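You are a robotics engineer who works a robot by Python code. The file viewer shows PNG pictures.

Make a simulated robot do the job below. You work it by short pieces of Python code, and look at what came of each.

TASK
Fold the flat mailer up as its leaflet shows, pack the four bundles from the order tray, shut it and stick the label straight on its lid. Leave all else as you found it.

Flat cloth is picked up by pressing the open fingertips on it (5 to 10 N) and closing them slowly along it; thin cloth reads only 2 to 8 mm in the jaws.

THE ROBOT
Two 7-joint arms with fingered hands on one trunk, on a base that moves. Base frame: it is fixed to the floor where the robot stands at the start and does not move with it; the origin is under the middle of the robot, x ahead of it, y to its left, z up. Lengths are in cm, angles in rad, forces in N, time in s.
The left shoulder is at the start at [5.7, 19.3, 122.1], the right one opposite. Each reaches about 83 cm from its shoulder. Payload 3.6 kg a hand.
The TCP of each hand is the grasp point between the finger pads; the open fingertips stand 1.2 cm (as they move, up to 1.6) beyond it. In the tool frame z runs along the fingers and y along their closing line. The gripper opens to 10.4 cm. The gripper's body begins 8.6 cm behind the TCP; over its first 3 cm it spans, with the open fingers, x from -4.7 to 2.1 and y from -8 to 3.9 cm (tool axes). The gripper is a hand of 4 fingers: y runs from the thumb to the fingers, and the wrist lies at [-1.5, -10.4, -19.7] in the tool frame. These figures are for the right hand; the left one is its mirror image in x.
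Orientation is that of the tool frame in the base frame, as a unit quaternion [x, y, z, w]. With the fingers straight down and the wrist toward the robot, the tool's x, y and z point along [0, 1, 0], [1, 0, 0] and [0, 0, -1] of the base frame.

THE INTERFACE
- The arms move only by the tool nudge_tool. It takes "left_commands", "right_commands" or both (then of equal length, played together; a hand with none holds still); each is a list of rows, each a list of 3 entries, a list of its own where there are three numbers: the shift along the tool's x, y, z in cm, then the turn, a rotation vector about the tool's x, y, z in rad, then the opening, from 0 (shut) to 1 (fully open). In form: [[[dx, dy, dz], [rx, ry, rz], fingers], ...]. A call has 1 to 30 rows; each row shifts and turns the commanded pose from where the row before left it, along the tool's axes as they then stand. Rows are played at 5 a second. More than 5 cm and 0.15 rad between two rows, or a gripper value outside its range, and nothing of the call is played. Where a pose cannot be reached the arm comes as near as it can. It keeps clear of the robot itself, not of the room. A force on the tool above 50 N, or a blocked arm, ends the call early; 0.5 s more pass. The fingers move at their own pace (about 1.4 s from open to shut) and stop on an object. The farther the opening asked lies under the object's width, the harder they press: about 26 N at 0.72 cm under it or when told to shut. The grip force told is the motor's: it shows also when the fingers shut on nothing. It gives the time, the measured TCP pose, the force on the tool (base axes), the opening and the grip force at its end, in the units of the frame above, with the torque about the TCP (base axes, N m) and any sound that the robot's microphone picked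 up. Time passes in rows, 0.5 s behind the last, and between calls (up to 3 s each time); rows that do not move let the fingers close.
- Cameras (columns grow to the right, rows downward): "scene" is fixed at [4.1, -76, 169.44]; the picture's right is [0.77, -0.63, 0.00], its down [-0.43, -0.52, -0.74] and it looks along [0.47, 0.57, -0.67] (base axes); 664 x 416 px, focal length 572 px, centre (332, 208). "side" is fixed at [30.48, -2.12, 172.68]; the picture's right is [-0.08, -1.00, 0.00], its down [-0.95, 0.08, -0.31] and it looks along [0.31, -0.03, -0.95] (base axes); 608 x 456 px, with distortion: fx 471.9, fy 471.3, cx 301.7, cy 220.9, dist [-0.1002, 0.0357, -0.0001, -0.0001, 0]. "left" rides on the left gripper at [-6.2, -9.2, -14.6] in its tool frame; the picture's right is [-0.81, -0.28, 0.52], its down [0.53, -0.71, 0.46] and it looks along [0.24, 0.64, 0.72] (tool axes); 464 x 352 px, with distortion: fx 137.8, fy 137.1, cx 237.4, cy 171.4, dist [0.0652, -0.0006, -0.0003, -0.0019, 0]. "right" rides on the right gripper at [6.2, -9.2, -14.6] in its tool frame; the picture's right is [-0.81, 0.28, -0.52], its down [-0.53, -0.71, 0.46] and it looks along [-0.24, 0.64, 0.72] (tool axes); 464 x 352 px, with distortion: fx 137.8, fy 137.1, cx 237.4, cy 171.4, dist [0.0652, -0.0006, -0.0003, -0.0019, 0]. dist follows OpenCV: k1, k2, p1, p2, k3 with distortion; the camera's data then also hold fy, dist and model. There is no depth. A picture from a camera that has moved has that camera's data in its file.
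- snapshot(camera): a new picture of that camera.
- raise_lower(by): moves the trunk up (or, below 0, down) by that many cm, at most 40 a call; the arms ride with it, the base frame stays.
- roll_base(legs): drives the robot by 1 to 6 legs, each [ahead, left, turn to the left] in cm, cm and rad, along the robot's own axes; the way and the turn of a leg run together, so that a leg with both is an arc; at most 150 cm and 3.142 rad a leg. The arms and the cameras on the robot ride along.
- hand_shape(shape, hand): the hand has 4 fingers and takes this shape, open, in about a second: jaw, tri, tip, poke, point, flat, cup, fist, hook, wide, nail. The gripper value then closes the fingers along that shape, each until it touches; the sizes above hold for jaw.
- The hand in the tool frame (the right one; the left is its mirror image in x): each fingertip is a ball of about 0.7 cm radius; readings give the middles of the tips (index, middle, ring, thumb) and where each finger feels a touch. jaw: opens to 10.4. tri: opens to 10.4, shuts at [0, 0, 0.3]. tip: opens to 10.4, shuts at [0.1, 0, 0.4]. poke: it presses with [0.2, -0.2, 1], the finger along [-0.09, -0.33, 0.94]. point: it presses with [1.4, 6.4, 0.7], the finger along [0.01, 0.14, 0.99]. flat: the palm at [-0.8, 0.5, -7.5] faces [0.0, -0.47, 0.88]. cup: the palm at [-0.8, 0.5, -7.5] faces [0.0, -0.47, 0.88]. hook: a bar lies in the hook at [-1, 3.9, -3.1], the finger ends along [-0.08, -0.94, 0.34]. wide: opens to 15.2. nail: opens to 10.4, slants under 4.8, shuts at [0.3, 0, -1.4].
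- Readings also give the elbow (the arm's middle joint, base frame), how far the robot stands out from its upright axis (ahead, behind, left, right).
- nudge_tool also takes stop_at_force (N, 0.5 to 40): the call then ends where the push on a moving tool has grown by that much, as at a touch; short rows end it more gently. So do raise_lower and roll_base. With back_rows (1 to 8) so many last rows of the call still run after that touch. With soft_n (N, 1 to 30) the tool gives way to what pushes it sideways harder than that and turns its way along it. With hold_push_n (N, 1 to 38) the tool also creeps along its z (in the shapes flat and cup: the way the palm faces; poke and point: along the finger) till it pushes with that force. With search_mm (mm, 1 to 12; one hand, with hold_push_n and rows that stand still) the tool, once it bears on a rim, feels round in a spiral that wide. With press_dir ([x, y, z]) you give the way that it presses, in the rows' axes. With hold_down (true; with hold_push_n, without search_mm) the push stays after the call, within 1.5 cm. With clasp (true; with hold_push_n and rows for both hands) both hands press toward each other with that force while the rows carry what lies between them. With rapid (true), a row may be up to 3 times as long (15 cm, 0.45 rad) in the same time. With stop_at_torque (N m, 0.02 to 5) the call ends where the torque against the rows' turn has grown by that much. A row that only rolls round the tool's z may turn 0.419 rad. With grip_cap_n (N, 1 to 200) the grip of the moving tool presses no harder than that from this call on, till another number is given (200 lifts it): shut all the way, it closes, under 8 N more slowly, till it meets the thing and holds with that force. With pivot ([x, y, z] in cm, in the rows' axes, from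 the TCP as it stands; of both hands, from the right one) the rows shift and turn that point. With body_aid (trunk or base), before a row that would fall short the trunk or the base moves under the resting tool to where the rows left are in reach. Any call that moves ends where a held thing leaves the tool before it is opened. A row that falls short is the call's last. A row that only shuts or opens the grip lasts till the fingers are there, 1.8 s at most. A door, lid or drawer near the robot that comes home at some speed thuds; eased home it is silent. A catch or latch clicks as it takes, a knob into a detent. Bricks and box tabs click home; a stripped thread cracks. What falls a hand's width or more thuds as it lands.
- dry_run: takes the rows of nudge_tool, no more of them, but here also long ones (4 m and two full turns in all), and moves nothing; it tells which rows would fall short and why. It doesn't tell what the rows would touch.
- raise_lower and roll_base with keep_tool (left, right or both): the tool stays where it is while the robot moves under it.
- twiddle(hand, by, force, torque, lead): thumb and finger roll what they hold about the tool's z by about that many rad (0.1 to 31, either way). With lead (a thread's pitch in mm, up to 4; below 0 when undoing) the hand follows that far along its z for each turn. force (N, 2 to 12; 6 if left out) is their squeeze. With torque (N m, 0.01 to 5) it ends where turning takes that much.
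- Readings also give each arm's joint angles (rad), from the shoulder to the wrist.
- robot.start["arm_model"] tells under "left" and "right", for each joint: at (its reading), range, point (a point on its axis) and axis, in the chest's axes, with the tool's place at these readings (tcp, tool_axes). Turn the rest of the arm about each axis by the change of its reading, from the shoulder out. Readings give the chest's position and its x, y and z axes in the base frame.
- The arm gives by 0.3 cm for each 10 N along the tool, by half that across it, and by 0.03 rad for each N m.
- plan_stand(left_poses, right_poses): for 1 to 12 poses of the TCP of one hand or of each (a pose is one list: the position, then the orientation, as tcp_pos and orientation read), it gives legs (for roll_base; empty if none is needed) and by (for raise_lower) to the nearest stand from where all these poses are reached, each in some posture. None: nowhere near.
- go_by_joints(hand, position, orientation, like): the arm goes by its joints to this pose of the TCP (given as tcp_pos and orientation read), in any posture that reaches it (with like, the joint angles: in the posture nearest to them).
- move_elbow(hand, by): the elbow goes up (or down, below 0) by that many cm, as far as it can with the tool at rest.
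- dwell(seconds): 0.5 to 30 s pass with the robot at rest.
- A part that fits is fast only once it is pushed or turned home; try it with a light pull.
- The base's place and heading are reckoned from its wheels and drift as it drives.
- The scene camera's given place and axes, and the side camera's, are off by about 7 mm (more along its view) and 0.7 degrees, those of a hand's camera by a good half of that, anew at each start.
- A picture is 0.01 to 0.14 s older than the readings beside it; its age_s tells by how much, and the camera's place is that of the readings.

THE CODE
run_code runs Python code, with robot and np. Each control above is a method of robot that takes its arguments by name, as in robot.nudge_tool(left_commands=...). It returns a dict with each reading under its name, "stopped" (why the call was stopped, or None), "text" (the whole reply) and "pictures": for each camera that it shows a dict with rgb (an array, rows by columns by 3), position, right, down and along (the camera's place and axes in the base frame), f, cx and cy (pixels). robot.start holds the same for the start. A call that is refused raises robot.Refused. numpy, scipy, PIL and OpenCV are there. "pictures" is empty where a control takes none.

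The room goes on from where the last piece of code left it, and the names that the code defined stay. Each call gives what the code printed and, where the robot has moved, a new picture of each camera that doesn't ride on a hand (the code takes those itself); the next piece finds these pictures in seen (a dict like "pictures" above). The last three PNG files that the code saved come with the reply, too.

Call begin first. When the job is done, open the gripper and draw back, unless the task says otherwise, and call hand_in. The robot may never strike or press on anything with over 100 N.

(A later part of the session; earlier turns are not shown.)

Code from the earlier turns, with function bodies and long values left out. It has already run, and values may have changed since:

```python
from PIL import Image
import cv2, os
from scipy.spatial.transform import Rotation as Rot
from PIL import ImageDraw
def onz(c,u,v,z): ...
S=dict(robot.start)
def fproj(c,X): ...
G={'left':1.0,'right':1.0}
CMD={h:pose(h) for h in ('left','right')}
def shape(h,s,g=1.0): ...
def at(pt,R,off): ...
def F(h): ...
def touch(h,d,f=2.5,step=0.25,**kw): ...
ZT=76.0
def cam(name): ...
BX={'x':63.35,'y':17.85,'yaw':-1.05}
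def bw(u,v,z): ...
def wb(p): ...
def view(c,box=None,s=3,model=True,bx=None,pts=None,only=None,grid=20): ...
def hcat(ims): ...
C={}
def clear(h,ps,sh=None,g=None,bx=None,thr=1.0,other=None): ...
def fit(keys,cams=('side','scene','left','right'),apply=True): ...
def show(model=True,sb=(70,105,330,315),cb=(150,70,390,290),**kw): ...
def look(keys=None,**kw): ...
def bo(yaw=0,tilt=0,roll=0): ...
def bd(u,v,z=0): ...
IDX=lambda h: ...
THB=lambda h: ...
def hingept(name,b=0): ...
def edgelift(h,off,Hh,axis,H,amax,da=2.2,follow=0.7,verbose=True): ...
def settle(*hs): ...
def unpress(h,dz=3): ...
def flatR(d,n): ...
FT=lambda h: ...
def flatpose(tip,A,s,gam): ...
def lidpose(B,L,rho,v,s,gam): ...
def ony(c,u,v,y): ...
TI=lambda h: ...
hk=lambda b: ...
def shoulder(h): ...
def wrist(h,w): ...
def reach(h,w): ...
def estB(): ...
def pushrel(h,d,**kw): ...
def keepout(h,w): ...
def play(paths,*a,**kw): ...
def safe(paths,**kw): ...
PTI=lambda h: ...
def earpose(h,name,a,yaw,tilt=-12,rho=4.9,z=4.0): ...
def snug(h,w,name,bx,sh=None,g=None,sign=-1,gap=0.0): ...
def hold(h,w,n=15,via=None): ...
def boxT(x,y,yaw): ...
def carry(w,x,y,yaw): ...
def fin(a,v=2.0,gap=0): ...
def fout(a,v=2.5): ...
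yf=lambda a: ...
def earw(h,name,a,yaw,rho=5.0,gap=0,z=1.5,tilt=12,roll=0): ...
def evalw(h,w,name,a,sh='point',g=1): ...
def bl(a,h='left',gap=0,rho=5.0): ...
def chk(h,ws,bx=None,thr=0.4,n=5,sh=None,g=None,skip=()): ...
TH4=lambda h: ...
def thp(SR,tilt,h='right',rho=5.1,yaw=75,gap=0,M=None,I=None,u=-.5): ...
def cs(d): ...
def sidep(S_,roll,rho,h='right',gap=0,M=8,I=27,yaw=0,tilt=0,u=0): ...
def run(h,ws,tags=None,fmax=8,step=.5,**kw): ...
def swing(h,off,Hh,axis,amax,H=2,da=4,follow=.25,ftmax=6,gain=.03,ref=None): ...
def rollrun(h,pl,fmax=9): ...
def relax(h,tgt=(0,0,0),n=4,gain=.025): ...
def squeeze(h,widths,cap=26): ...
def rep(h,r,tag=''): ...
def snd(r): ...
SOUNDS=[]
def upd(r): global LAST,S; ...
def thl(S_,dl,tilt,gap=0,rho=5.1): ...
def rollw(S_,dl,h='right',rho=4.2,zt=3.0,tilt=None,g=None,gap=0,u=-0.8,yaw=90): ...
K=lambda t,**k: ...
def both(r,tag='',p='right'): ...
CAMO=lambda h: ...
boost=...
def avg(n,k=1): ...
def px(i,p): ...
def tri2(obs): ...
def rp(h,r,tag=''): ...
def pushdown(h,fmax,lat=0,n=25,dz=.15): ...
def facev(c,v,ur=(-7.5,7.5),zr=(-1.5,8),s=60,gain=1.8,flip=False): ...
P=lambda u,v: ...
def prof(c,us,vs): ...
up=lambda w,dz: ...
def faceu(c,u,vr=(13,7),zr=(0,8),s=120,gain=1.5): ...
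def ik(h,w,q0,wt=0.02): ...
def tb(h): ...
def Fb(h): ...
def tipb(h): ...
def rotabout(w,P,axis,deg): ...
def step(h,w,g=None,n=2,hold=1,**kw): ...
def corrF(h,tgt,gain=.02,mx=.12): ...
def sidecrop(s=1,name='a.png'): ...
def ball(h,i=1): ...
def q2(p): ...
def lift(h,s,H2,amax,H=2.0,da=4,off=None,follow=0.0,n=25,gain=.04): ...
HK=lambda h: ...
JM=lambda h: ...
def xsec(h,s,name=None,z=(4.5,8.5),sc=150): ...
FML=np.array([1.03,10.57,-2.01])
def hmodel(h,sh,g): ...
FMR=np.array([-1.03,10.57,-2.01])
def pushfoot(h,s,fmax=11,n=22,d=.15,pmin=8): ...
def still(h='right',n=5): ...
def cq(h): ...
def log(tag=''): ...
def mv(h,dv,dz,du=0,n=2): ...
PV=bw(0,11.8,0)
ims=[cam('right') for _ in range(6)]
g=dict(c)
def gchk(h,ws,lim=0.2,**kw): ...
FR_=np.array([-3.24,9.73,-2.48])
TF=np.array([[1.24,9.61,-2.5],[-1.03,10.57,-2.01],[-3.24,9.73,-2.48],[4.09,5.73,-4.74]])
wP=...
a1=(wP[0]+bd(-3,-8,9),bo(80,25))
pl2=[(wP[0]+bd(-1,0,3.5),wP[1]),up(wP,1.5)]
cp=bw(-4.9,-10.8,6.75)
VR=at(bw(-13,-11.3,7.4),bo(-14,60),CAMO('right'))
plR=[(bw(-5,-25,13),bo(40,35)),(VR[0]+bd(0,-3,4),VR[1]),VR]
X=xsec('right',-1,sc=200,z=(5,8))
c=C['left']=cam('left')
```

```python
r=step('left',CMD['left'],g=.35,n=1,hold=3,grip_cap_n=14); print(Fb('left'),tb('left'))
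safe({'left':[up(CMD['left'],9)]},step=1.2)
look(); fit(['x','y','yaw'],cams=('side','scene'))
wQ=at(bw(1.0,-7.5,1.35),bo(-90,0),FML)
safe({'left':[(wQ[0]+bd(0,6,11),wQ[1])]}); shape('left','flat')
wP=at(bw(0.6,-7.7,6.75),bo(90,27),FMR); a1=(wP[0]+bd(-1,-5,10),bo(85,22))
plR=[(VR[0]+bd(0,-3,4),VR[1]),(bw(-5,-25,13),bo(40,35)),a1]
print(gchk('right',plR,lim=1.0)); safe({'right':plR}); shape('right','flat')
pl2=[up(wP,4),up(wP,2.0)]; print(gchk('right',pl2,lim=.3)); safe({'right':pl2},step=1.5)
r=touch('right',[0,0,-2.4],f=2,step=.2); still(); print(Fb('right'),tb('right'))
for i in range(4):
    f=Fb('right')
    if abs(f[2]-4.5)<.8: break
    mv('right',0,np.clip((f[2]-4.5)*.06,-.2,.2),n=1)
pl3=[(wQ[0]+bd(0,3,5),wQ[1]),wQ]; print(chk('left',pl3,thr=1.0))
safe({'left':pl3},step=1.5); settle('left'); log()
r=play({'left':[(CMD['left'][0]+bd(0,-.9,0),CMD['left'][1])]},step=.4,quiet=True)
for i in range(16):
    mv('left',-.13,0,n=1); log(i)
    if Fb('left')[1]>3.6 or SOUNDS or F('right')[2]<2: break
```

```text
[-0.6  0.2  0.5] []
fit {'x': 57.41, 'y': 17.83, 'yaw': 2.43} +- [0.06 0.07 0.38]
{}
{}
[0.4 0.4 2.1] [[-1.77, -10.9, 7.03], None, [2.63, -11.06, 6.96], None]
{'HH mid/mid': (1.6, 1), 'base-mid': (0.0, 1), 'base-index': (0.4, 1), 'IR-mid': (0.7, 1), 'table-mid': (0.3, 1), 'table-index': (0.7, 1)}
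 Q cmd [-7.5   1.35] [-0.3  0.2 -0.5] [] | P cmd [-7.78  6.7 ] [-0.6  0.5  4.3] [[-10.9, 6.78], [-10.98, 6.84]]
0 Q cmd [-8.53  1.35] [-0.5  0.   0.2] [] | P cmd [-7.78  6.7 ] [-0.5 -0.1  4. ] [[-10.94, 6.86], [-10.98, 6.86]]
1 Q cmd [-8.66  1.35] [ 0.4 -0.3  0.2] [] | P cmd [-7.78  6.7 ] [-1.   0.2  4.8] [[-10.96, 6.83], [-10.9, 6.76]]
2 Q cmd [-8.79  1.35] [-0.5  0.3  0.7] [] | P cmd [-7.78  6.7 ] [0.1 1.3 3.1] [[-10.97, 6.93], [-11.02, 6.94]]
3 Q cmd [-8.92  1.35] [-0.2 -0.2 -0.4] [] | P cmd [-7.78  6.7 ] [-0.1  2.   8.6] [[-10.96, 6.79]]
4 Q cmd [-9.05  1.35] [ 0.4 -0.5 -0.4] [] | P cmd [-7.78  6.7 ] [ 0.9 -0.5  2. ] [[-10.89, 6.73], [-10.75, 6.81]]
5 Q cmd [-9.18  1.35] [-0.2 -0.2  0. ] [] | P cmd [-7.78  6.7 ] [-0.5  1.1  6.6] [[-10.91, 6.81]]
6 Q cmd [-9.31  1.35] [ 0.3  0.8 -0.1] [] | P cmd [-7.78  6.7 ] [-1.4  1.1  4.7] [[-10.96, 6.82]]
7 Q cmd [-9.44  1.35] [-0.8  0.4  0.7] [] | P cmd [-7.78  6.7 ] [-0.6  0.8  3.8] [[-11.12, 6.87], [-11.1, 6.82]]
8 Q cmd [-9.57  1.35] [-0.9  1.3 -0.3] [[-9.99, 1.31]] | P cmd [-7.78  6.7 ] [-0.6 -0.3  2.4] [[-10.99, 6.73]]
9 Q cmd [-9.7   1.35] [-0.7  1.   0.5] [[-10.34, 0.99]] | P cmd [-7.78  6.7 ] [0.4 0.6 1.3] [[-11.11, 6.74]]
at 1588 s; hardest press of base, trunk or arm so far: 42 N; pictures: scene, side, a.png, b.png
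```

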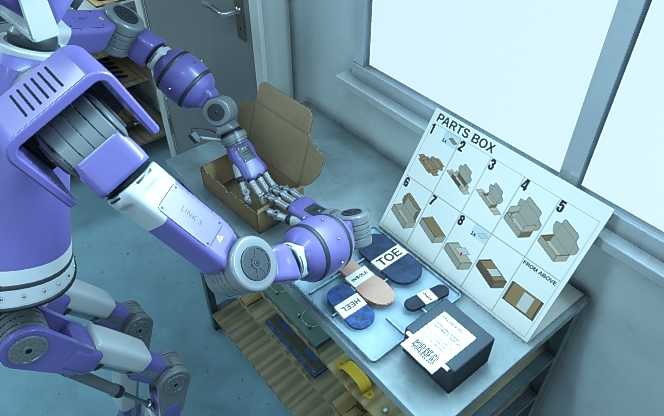

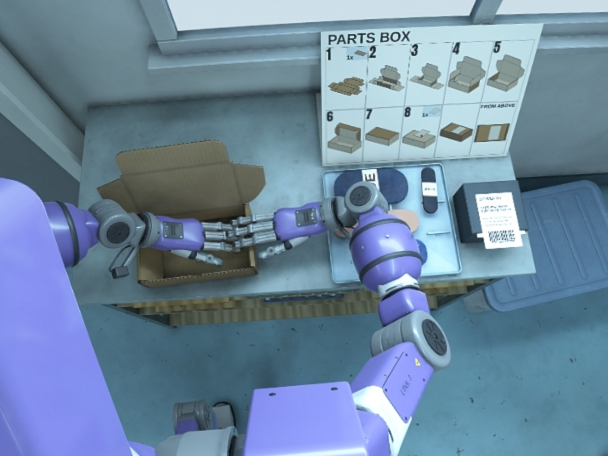

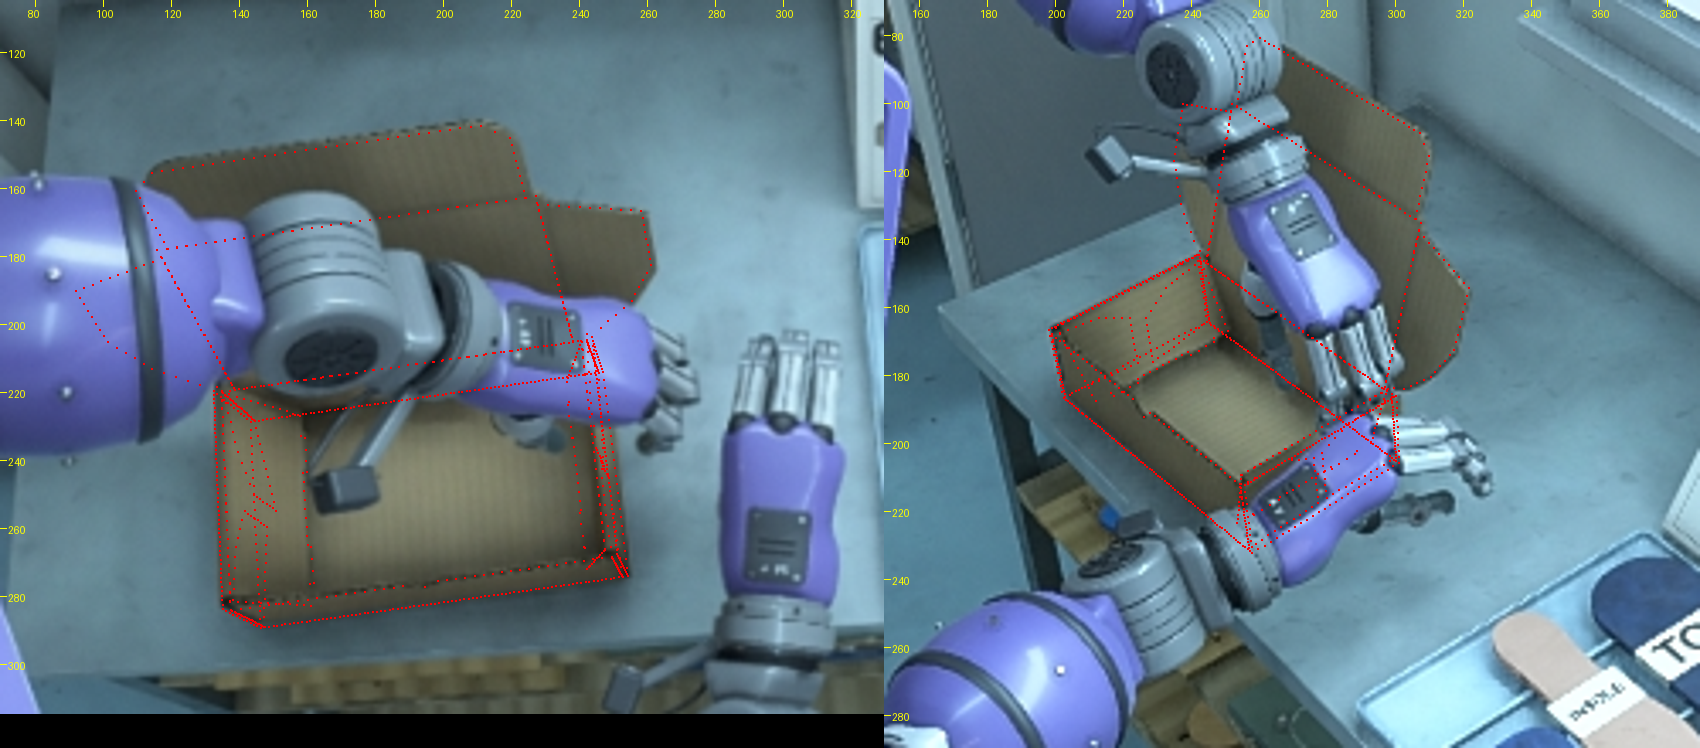

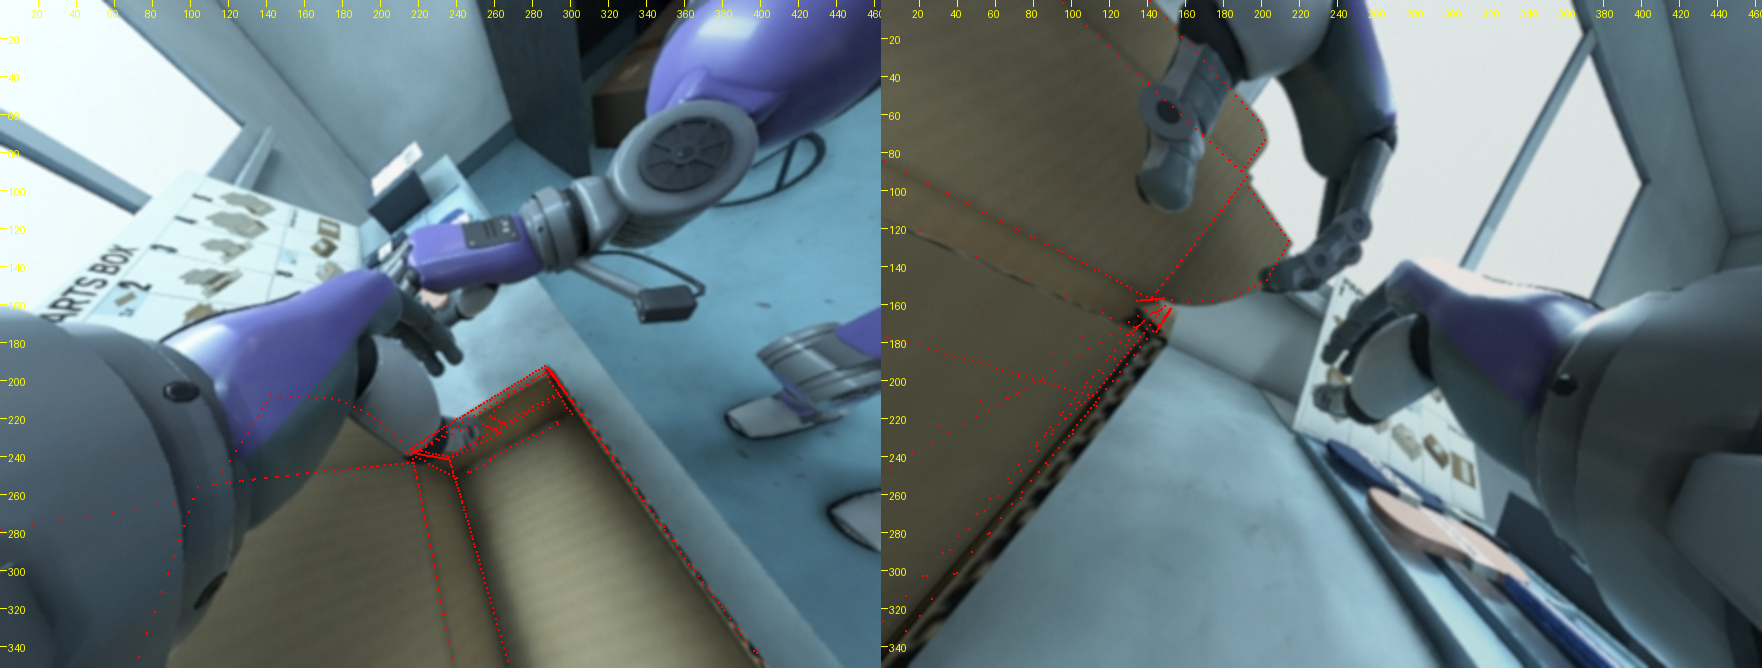

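```python
mv('right',0,-.15,n=1); log('P')
for i in range(10):
    mv('left',-.12,0,n=1); log(i)
    if Fb('left')[1]>3.4 or SOUNDS: break
    if F('right')[2]<2.5: mv('right',0,-.12,n=1)
if Fb('left')[1]>2.5:
  for i in range(16):
    f=Fb('right'); r=mv('right',np.clip((f[1]+1.5)*.03,-.1,.1),-.28,du=np.clip(f[0]*.03,-.08,.08),n=1); log(i)
    if r['stopped'] or F('right')[2]>40 or SOUNDS or np.linalg.norm(F('right')[:2])>9 or F('right')[2]<2: break
c=C['left']=cam('left'); Image.fromarray(view(boost(c,1.8),(150,75,310,195),8,False)).save('a.png')
```

```text
P Q cmd [-9.7   1.35] [0.3 0.5 0.3] [] | P cmd [-7.78  6.55] [-0.8  0.7  3.7] [[-11.33, 6.8]]
0 Q cmd [-9.82  1.35] [-0.2  0.5  0.1] [[-10.52, 0.94]] | P cmd [-7.78  6.55] [-0.8  0.5  3.6] [[-11.42, 6.78]]
1 Q cmd [-9.94  1.35] [-0.7  2.4  0.3] [[-10.75, 1.04]] | P cmd [-7.78  6.55] [-0.8 -0.6  4.3] [[-11.39, 6.82]]
2 Q cmd [-10.06   1.35] [ 0.8  2.  -0.1] [[-10.73, 1.01]] | P cmd [-7.78  6.55] [ 0.2 -0.6  3.8] [[-11.51, 6.75]]
3 Q cmd [-10.18   1.35] [0.8 0.3 0.5] [[-10.84, 1.31]] | P cmd [-7.78  6.55] [-0.1  0.2  3.5] [[-11.68, 6.73]]
4 Q cmd [-10.3    1.35] [-0.2  1.4  1.1] [[-10.97, 1.25]] | P cmd [-7.78  6.55] [ 0.3 -0.3  2.7] [[-11.86, 6.72]]
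5 Q cmd [-10.42   1.35] [0.2 1.1 0.1] [[-11.02, 1.03]] | P cmd [-7.78  6.55] [0.2 2.3 9. ] [[-11.95, 6.93]]
6 Q cmd [-10.54   1.35] [ 0.2  1.  -0.7] [[-11.31, 1.02]] | P cmd [-7.78  6.55] [-0.4 -0.7  2.1] [[-12.03, 6.81]]
7 Q cmd [-10.66   1.35] [-0.9  1.4 -1.1] [[-11.42, 0.97]] | P cmd [-7.78  6.43] [-0.9 -0.8  1.4] [[-11.98, 6.85], [-12.66, 6.54]]
8 Q cmd [-10.78   1.35] [ 0.4  1.8 -0.2] [[-11.41, 1.11]] | P cmd [-7.78  6.31] [-0.5 -0.5  6.1] [[-11.97, 6.86], [-12.65, 6.39]]
9 Q cmd [-10.9    1.35] [-0.1  1.3  0. ] [[-11.78, 1.01]] | P cmd [-7.78  6.31] [ 0.4 -1.5  3.9] [[-11.96, 6.84], [-12.62, 6.37]]
at 1606 s; hardest press of base, trunk or arm so far: 42 N; pictures: scene, side, a.png
```

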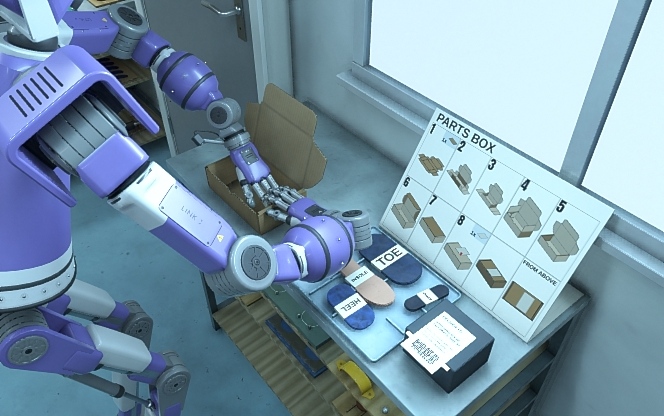

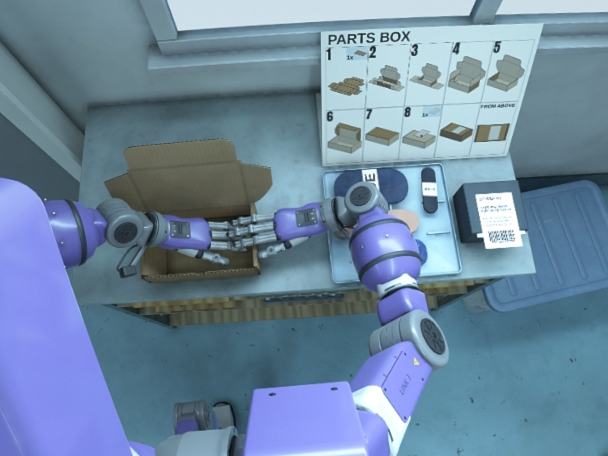

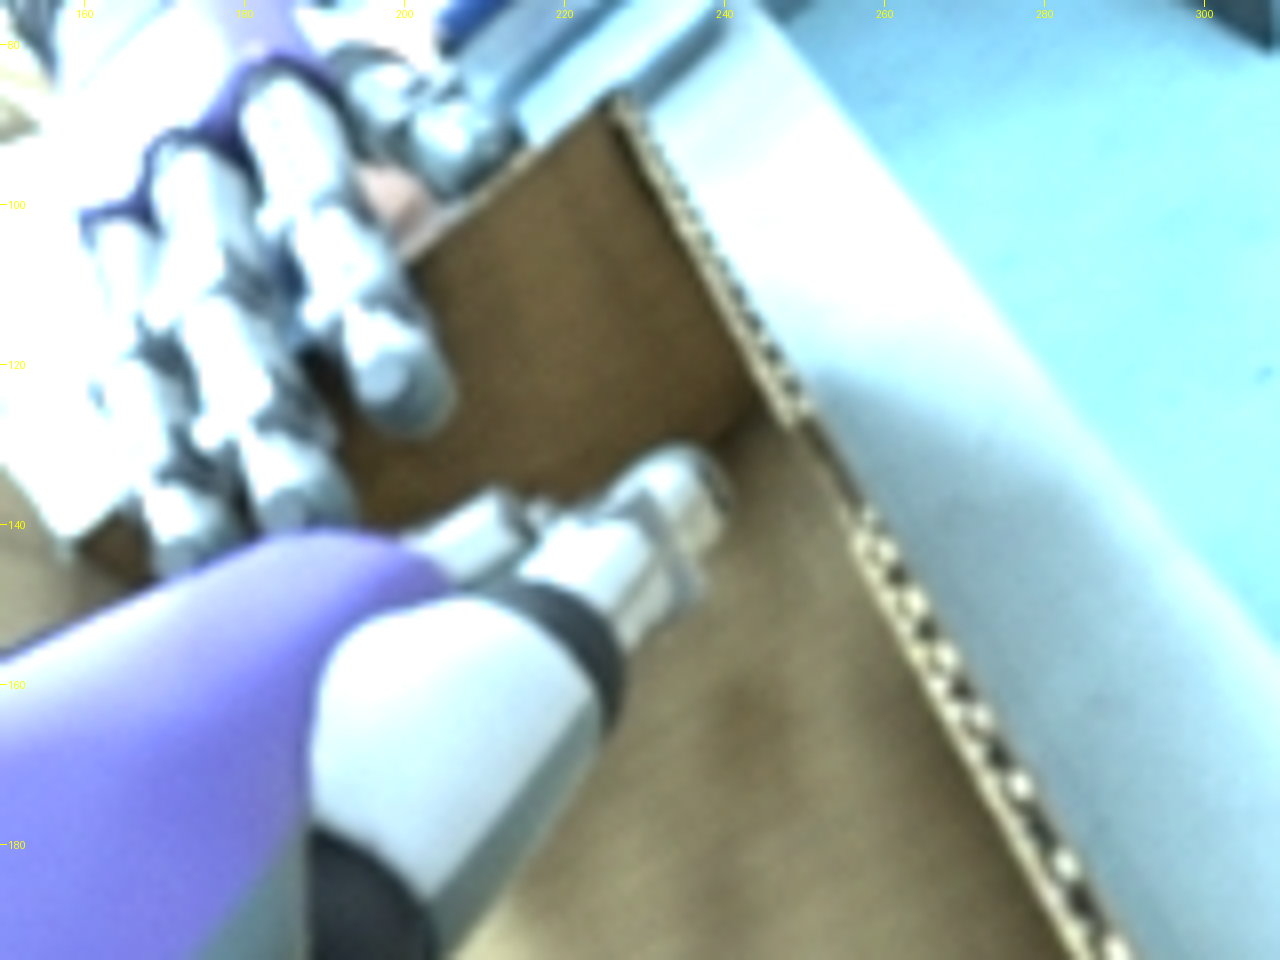

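```python
mv('right',0,1.0,n=2); mv('right',-2.3,0,n=4); 
r=touch('right',[0,0,-1.6],f=2,step=.2); still(); log('touch'); print(tb('right'))
mv('right',0,-.3,n=1); log()
for i in range(5):
    if Fb('left')[1]>1.8: break
    mv('left',-.12,0,n=1); log('Q')
for i in range(18):
    f=Fb('right'); r=mv('right',np.clip((f[1]+1.5)*.03,-.1,.1),-.28,du=np.clip(f[0]*.03,-.08,.08),n=1); log(i)
    if r['stopped'] or F('right')[2]>40 or SOUNDS or np.linalg.norm(F('right')[:2])>9 or F('right')[2]<2: break
    if Fb('left')[1]<1.0 and F('right')[2]<22: mv('left',-.1,0,n=1)
print(S['right_fingertips'])
c=C['left']=cam('left'); Image.fromarray(view(boost(c,1.8),(150,75,310,195),8,False)).save('a.png')
```

```text
touch Q cmd [-10.9    1.35] [ 0.2  0.3 -0.6] [] | P cmd [-9.97  6.99] [-0.3  1.   3.5] [[-12.37, 6.89], [-12.52, 6.83]]
[[-1.43, -12.37, 6.89], None, [2.9, -12.52, 6.83], None]
 Q cmd [-10.9    1.35] [0.5 0.1 0.3] [] | P cmd [-9.97  6.69] [1.1 0.7 5.8] [[-12.26, 6.86], [-12.43, 6.77]]
Q Q cmd [-11.02   1.35] [ 0.3  1.5 -0.3] [[-11.89, 0.96]] | P cmd [-9.97  6.69] [-1.   0.7  5.8] [[-12.5, 6.79], [-12.68, 6.8]]
Q Q cmd [-11.14   1.35] [1.  2.  0.2] [[-11.88, 1.02]] | P cmd [-9.97  6.69] [-0.2  0.   5.5] [[-12.6, 6.81], [-12.77, 6.75]]
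0 Q cmd [-11.14   1.35] [-0.3  2.5 -0.3] [[-11.91, 1.06]] | P cmd [-9.92  6.41] [ 0.2 -2.2  7.8] [[-12.56, 6.86], [-12.74, 6.83]]
1 Q cmd [-11.14   1.35] [-0.3  2.9 -0.4] [[-11.93, 1.12]] | P cmd [-9.94  6.13] [-0.  -0.3 12.4] [[-12.54, 6.76], [-12.52, 6.75], [-12.68, 6.77]]
2 Q cmd [-11.14   1.35] [ 0.5  2.9 -1.2] [[-11.86, 1.15]] | P cmd [-9.91  5.85] [-0.4  0.  16. ] [[-12.48, 6.71], [-12.62, 6.76], [-12.65, 6.81]]
3 Q cmd [-11.14   1.35] [ 0.8  3.  -0.1] [[-11.89, 1.16]] | P cmd [-9.86  5.57] [-0.7  0.4 18.8] [[-12.46, 6.8], [-12.51, 6.75], [-12.65, 6.68]]
4 Q cmd [-11.14   1.35] [0.4 2.4 0.3] [[-11.92, 1.11]] | P cmd [-9.8   5.29] [-1.   0.  23.9] [[-12.49, 6.74], [-12.56, 6.84], [-12.78, 6.85]]
5 Q cmd [-11.14   1.35] [0.7 1.8 0. ] [[-11.81, 1.07]] | P cmd [-9.76  5.01] [-1.6 -0.7 26.8] [[-12.27, 6.79], [-12.51, 6.8], [-12.67, 6.86]]
6 Q cmd [-11.14   1.35] [ 0.4  1.8 -0.4] [[-11.8, 1.12]] | P cmd [-9.73  4.73] [-1.5 -1.2 30.2] [[-12.51, 6.78], [-12.6, 6.74], [-12.61, 6.79]]
7 Q cmd [-11.14   1.35] [-0.2  0.5  0.1] [[-11.82, 1.07]] | P cmd [-9.73  4.45] [ 0.9  0.8 34.7] [[-12.45, 6.77], [-12.54, 6.66], [-12.65, 6.73]]
8 Q cmd [-11.14   1.35] [-1.4 -1.   1.5] [[-10.92, 0.29]] | P cmd [-9.66  4.17] [-0.3  0.5 38.9] [[-12.41, 6.76], [-12.48, 6.73], [-12.67, 6.75]]
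9 Q cmd [-11.14   1.35] [ 1.  -0.3  0. ] [[-10.89, 0.32]] | P cmd [-9.6   3.89] [-0.4 -2.5 41. ] [[-12.49, 6.94], [-12.52, 7.0], [-12.59, 6.96]]
[[1.25, 9.79, -2.7], [-1.1, 10.74, -2.11], [-3.35, 9.76, -2.42], [4.02, 5.71, -4.63]]
at 1630 s; hardest press of base, trunk or arm so far: 42 N; pictures: scene, side, a.png
```

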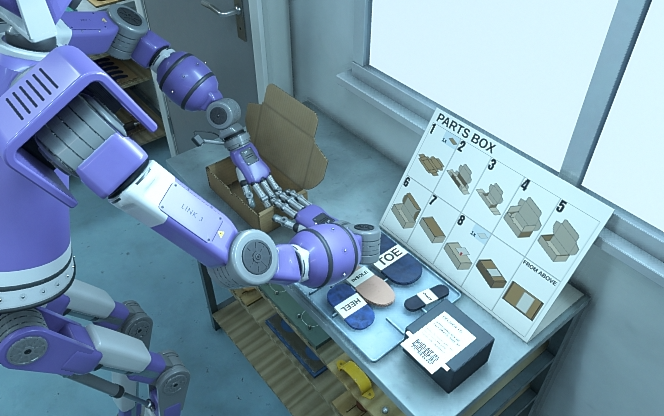

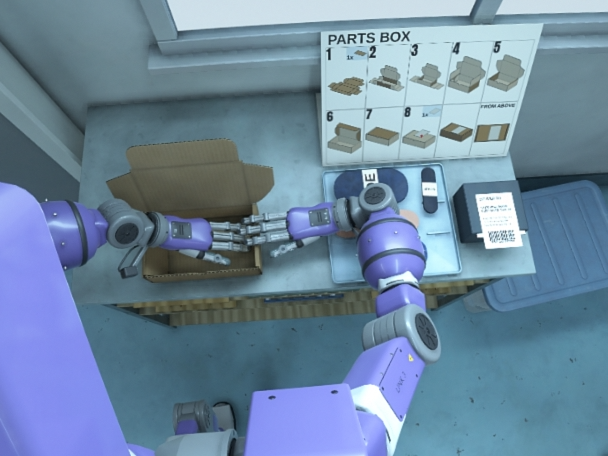

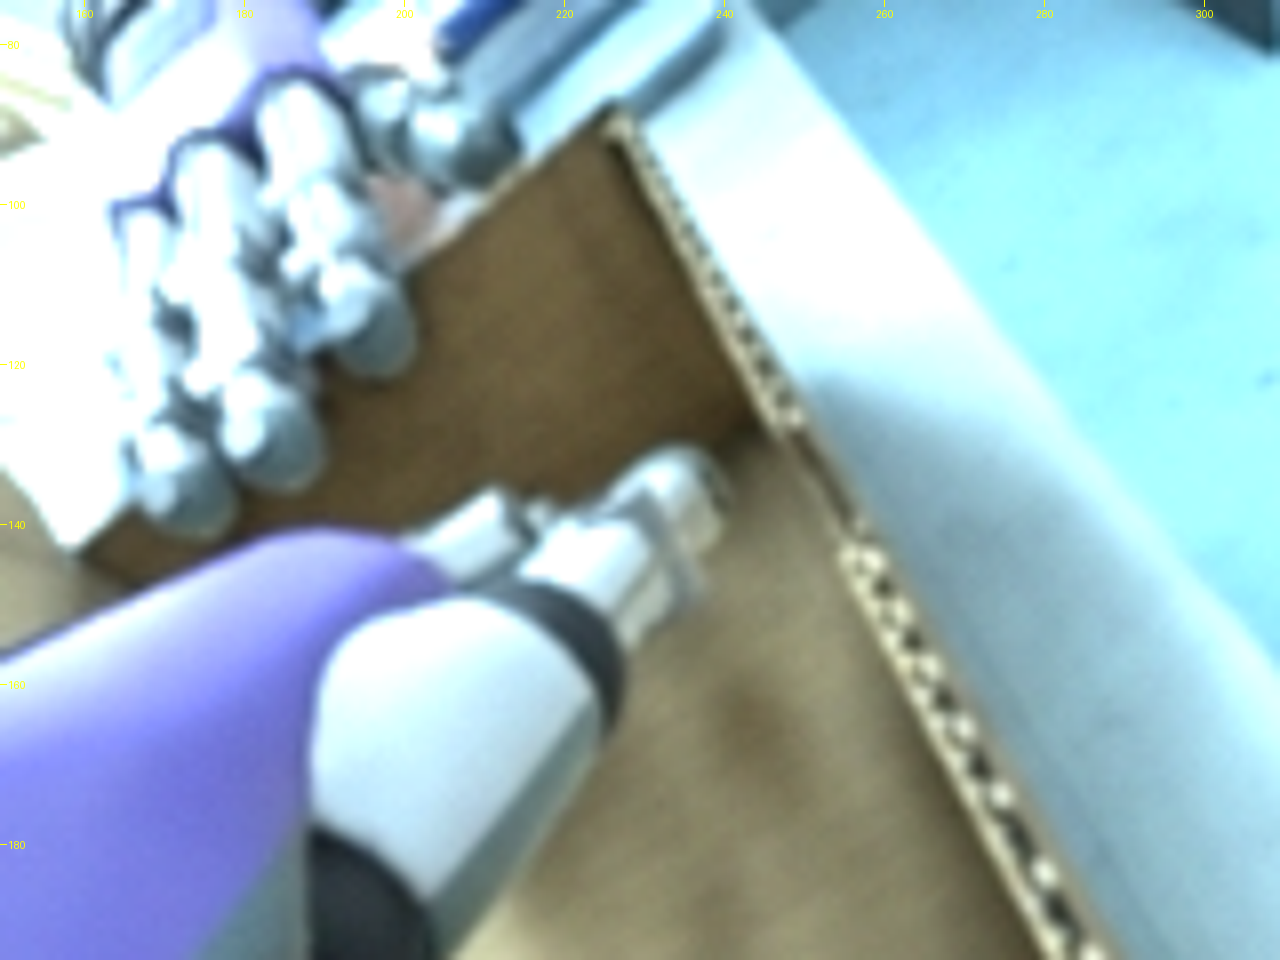

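```python
mv('left',.8,.4)
safe({'left':[(CMD['left'][0]+bd(0,3,3),CMD['left'][1]),(wQ[0]+bd(0,6,11),wQ[1])]},step=1.5)
shape('left','jaw'); r=step('left',CMD['left'],g=.15,n=1,hold=3,grip_cap_n=14); print('P',Fb('right'))
BX['y']-=1.7; look(); fit(['x','y','yaw'],cams=('side','scene'))
wf=at(bw(-11.3,-9.3,11.5),bo(12,45),CAMO('left'))
plL=[(bw(-3,8,17),bo(-45,35)),(wf[0]+[-2,3,4],bo(-5,45)),wf]
print(gchk('left',plL,lim=.5)); safe({'left':plL}); settle('left'); cf=cam('left')
wv=at(bw(-12,-10.9,7.6),bo(15,66),CAMO('left')); print(gchk('left',[wv],lim=.5)); safe({'left':[wv]},step=1.5); settle('left')
X=xsec('left',-1,sc=220,z=(5,8.3)); print('P',Fb('right'),tb('right'))
Image.fromarray(hcat([X,view(boost(cf,2.2),(330,190,460,330),5.5,False)])).save('a.png')
print([np.round(wb(p),2) for p in (onz(cf,352,214,ZT+.4),)])
```

```text
P [-1.4  0.7 44.4]
fit {'x': 57.92, 'y': 16.04, 'yaw': -0.26} +- [0.05 0.07 0.29]
{'Lid-index': (1.0, 2)}
{}
P [-0.7 -0.9 40.7] [[-1.47, -10.72, 6.74], [0.71, -10.74, 6.68], [2.88, -10.75, 6.76], None]
[array([ 5.97, -9.77,  0.4 ])]
at 1644 s; hardest press of base, trunk or arm so far: 42 N; pictures: scene, side, b.png, a.png
```

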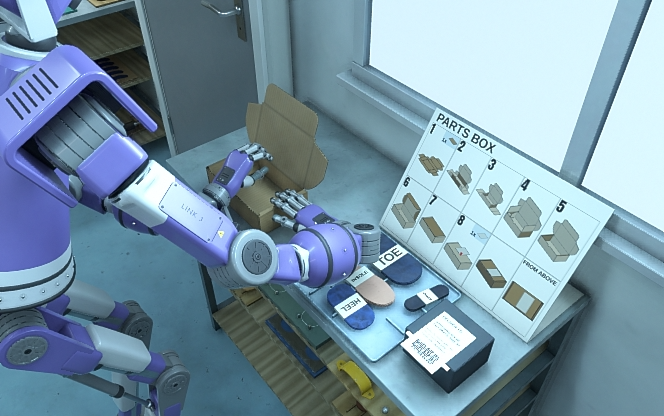

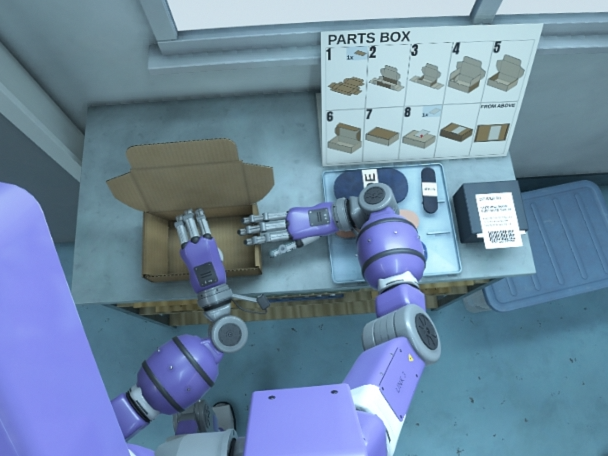

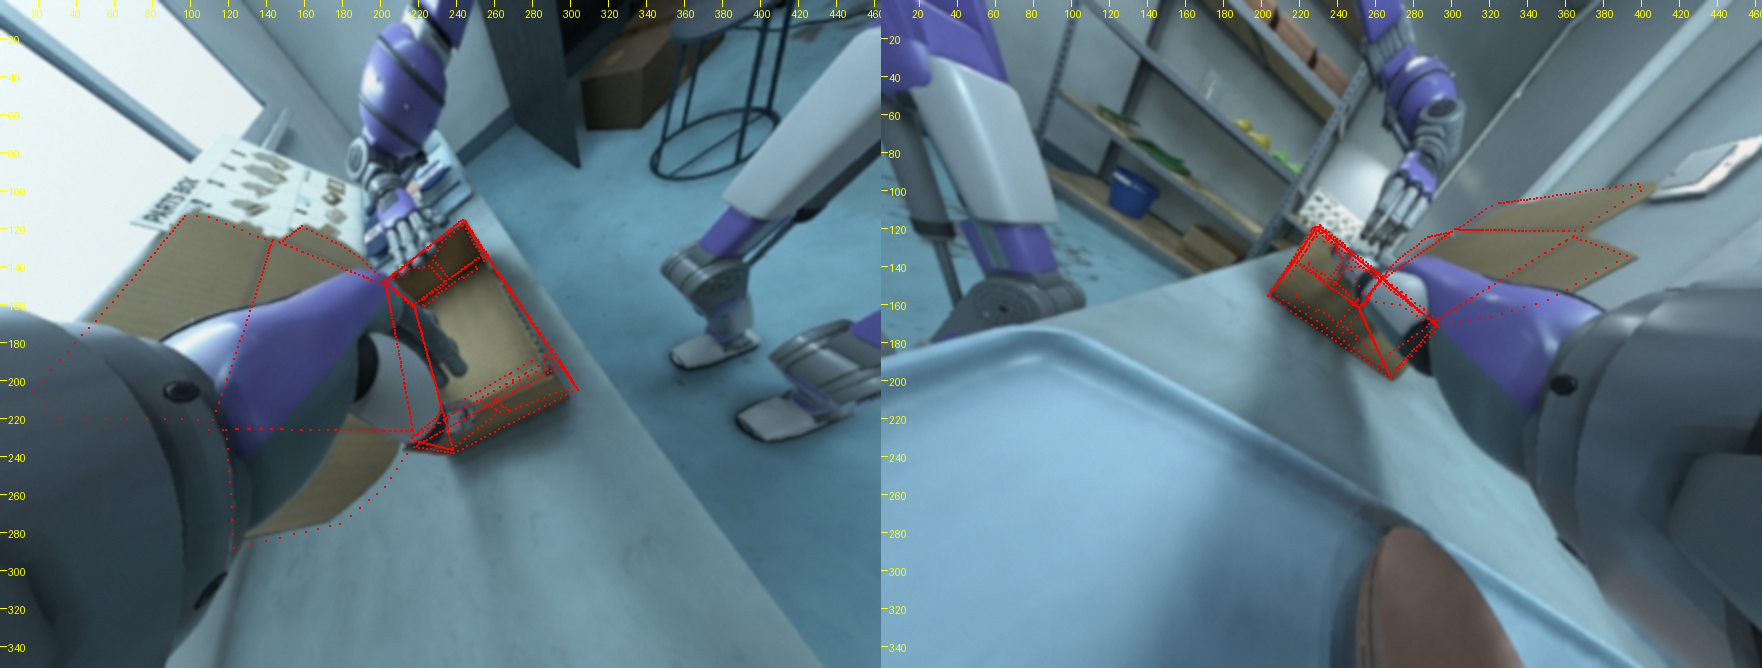

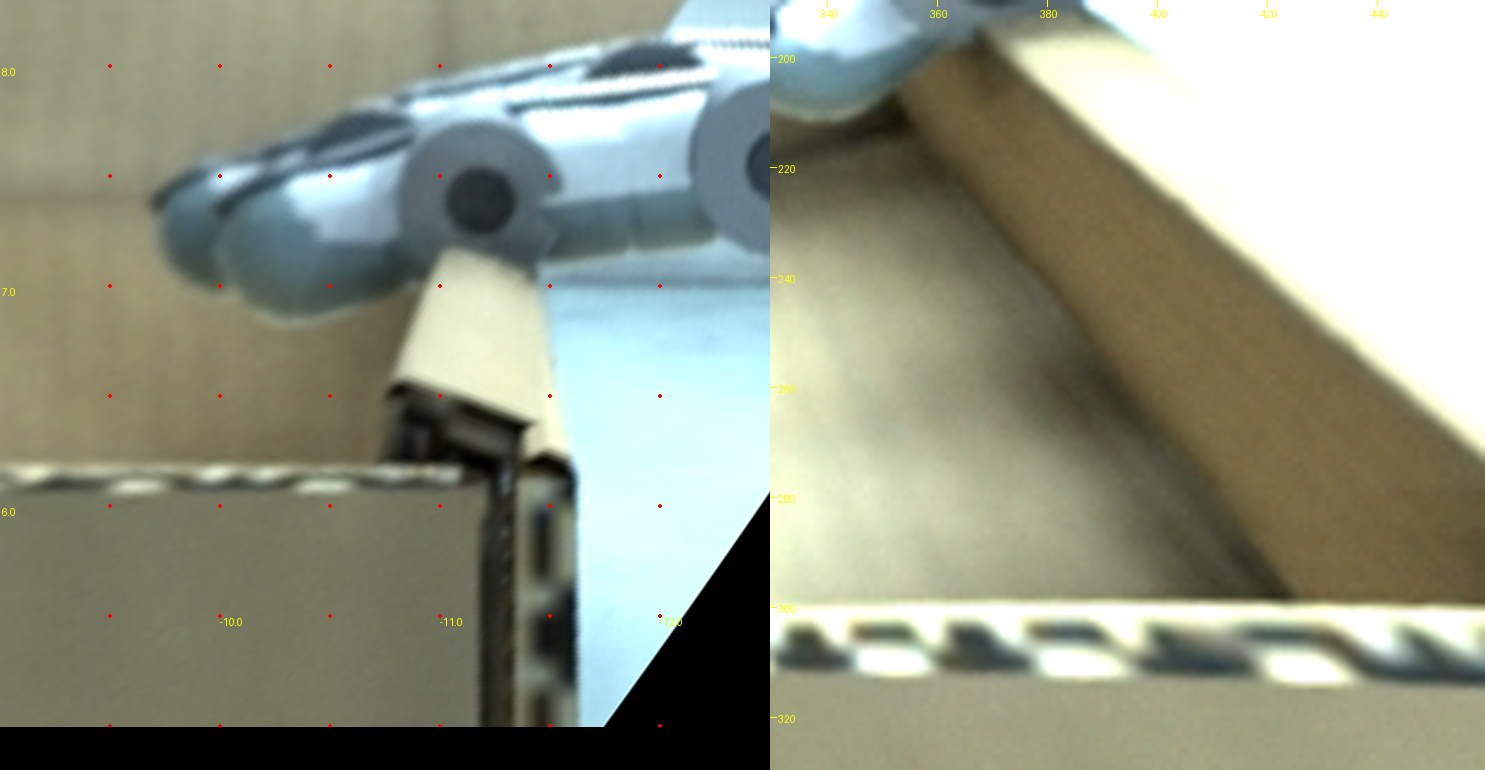

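```python
for i in range(3): mv('right',0,.7,n=2)
print(Fb('right'),type(g),type(ims[0]))
cu=dict(ims[0]); cu['rgb']=g['rgb']
old=dict(BX); BX.update(x=57.51,y=17.26,yaw=1.24)
Q_=Rot.from_rotvec(bd(1,0)*np.radians(-17)); o_=PV+Q_.apply(bw(0,0,0)-PV); eu_=bd(1,0); ev_=Q_.apply(bd(0,1)); BX.update(old)
sc=100; us=np.arange(7.5,-8,-1/sc); vs=np.arange(-13,-7,1/sc); U_,V_=np.meshgrid(us,vs)
X=o_+U_.reshape(-1,1)*eu_+V_.reshape(-1,1)*ev_; uv=fproj(cu,X).reshape(len(vs),len(us),2).astype(np.float32)
im=Image.fromarray(cv2.remap(cu['rgb'],uv[...,0],uv[...,1],cv2.INTER_CUBIC)); d=ImageDraw.Draw(im)
for u in range(-7,8):
    for v in np.arange(-12.5,-7,.5):
        a,b=(7.5-u)*sc,(v+13)*sc; d.ellipse([a-1.5,b-1.5,a+1.5,b+1.5],fill=(255,0,0))
        if u==7: d.text((a,b),str(v),fill=(255,0,0))
    d.text(((7.5-u)*sc,580),str(u),fill=(255,0,0))
im.save('a.png')
```

```text
[ 1.4 -1.2 13.7] <class 'dict'> <class 'dict'>
at 1649 s; hardest press of base, trunk or arm so far: 42 N; pictures: scene, side, a.png
```

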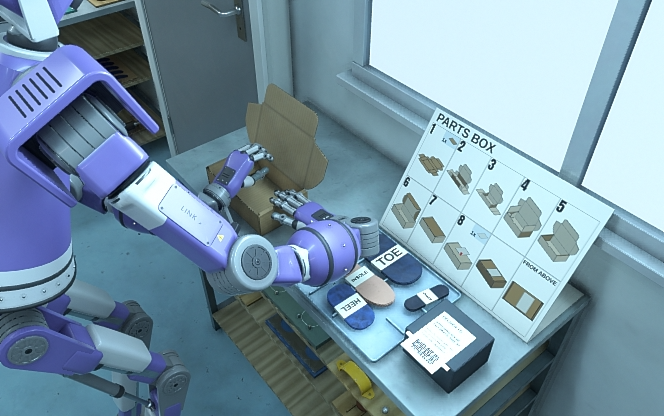

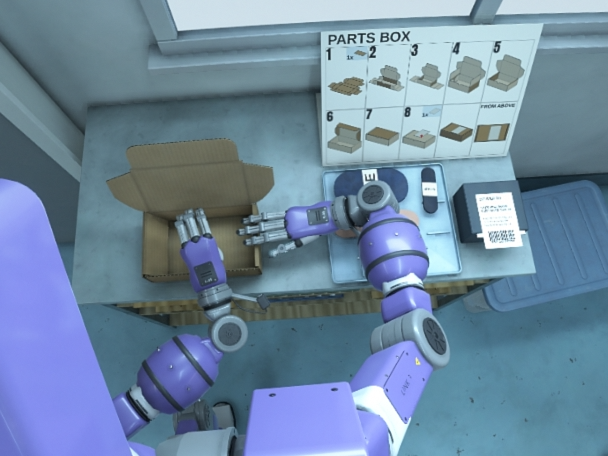

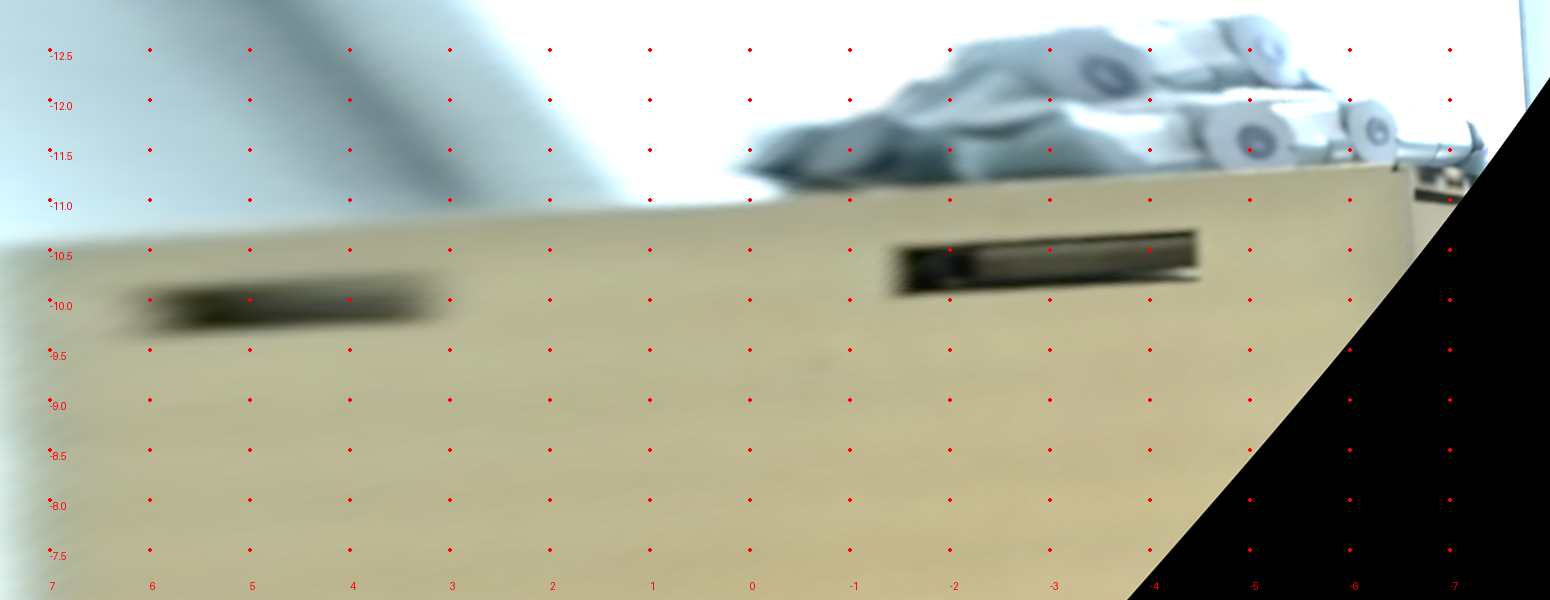

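```python
for i in range(2): mv('right',0,1.0,n=2)
a1=(CMD['right'][0]+bd(-4,-6,7),CMD['right'][1]); safe({'right':[(CMD['right'][0]+bd(0,0,2),CMD['right'][1]),a1]})
X=xsec('left',-1,sc=150); look(); fit(['x','y','yaw'],cams=('side','scene'))
wG=(bw(2.0,-10.85,1.85),bo(-90,0))
wP=at(bw(-3.55,-8.9,7.1),bo(90,26),FMR)
print({str(k):v for k,v in clear('left',wG,'jaw',.05,thr=1.2).items()})
print({str(k):v for k,v in clear('right',wP,'flat',1,thr=1.0,other=[wG,'jaw',.05]).items()},np.round(wrist('right',wP)))
plL=[(wv[0]+[-2,4,6],bo(-5,60)),(bw(-3,6,17),bo(-45,30)),(wG[0]+bd(-2,0,11),wG[1]),up(wG,7),wG]
print(chk('left',plL,thr=1.2,g=.33))
Image.fromarray(X).save('c.png')
```

```text
fit {'x': 57.85, 'y': 16.19, 'yaw': -0.71} +- [0.05 0.06 0.26]
{'base-mid': 0.6, 'base-thumb': 0.6, 'base-index': 0.6, 'B-mid': 1.1, 'BR-mid': 0.1, 'BR-thumb': 0.0, 'BR-index': 0.2, 'WR-mid': 0.9, 'SR-mid': -0.4, 'SR-thumb': 0.6, 'SR-index': -0.4, 'MR-thumb': 1.2, 'IR-thumb': -0.9, 'table-mid': 0.8, 'table-thumb': 0.9, 'table-index': 0.8}
{'F-index': 0.2, 'FR-mid': 0.4, 'FR-index': -0.2, 'SR-mid': -0.1, 'SR-index': -0.4, 'MR-mid': -0.5, 'MR-index': -0.8, 'IR-mid': -0.5, 'IR-index': -0.8, 'HH mid/index': 0.6} [ 54. -19.  90.]
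{'HH index/mid': (-1.1, 2), 'SR-mid': (1.1, 4), 'SR-index': (1.1, 4), 'MR-mid': (1.1, 4), 'MR-index': (1.1, 4), 'IR-thumb': (-0.1, 4), 'WR-mid': (1.0, 4), 'base-thumb': (0.6, 4), 'table-mid': (0.8, 4), 'table-thumb': (0.9, 4), 'table-index': (0.8, 4)}
at 1653 s; hardest press of base, trunk or arm so far: 42 N; pictures: scene, side, a.png, b.png, c.png
```

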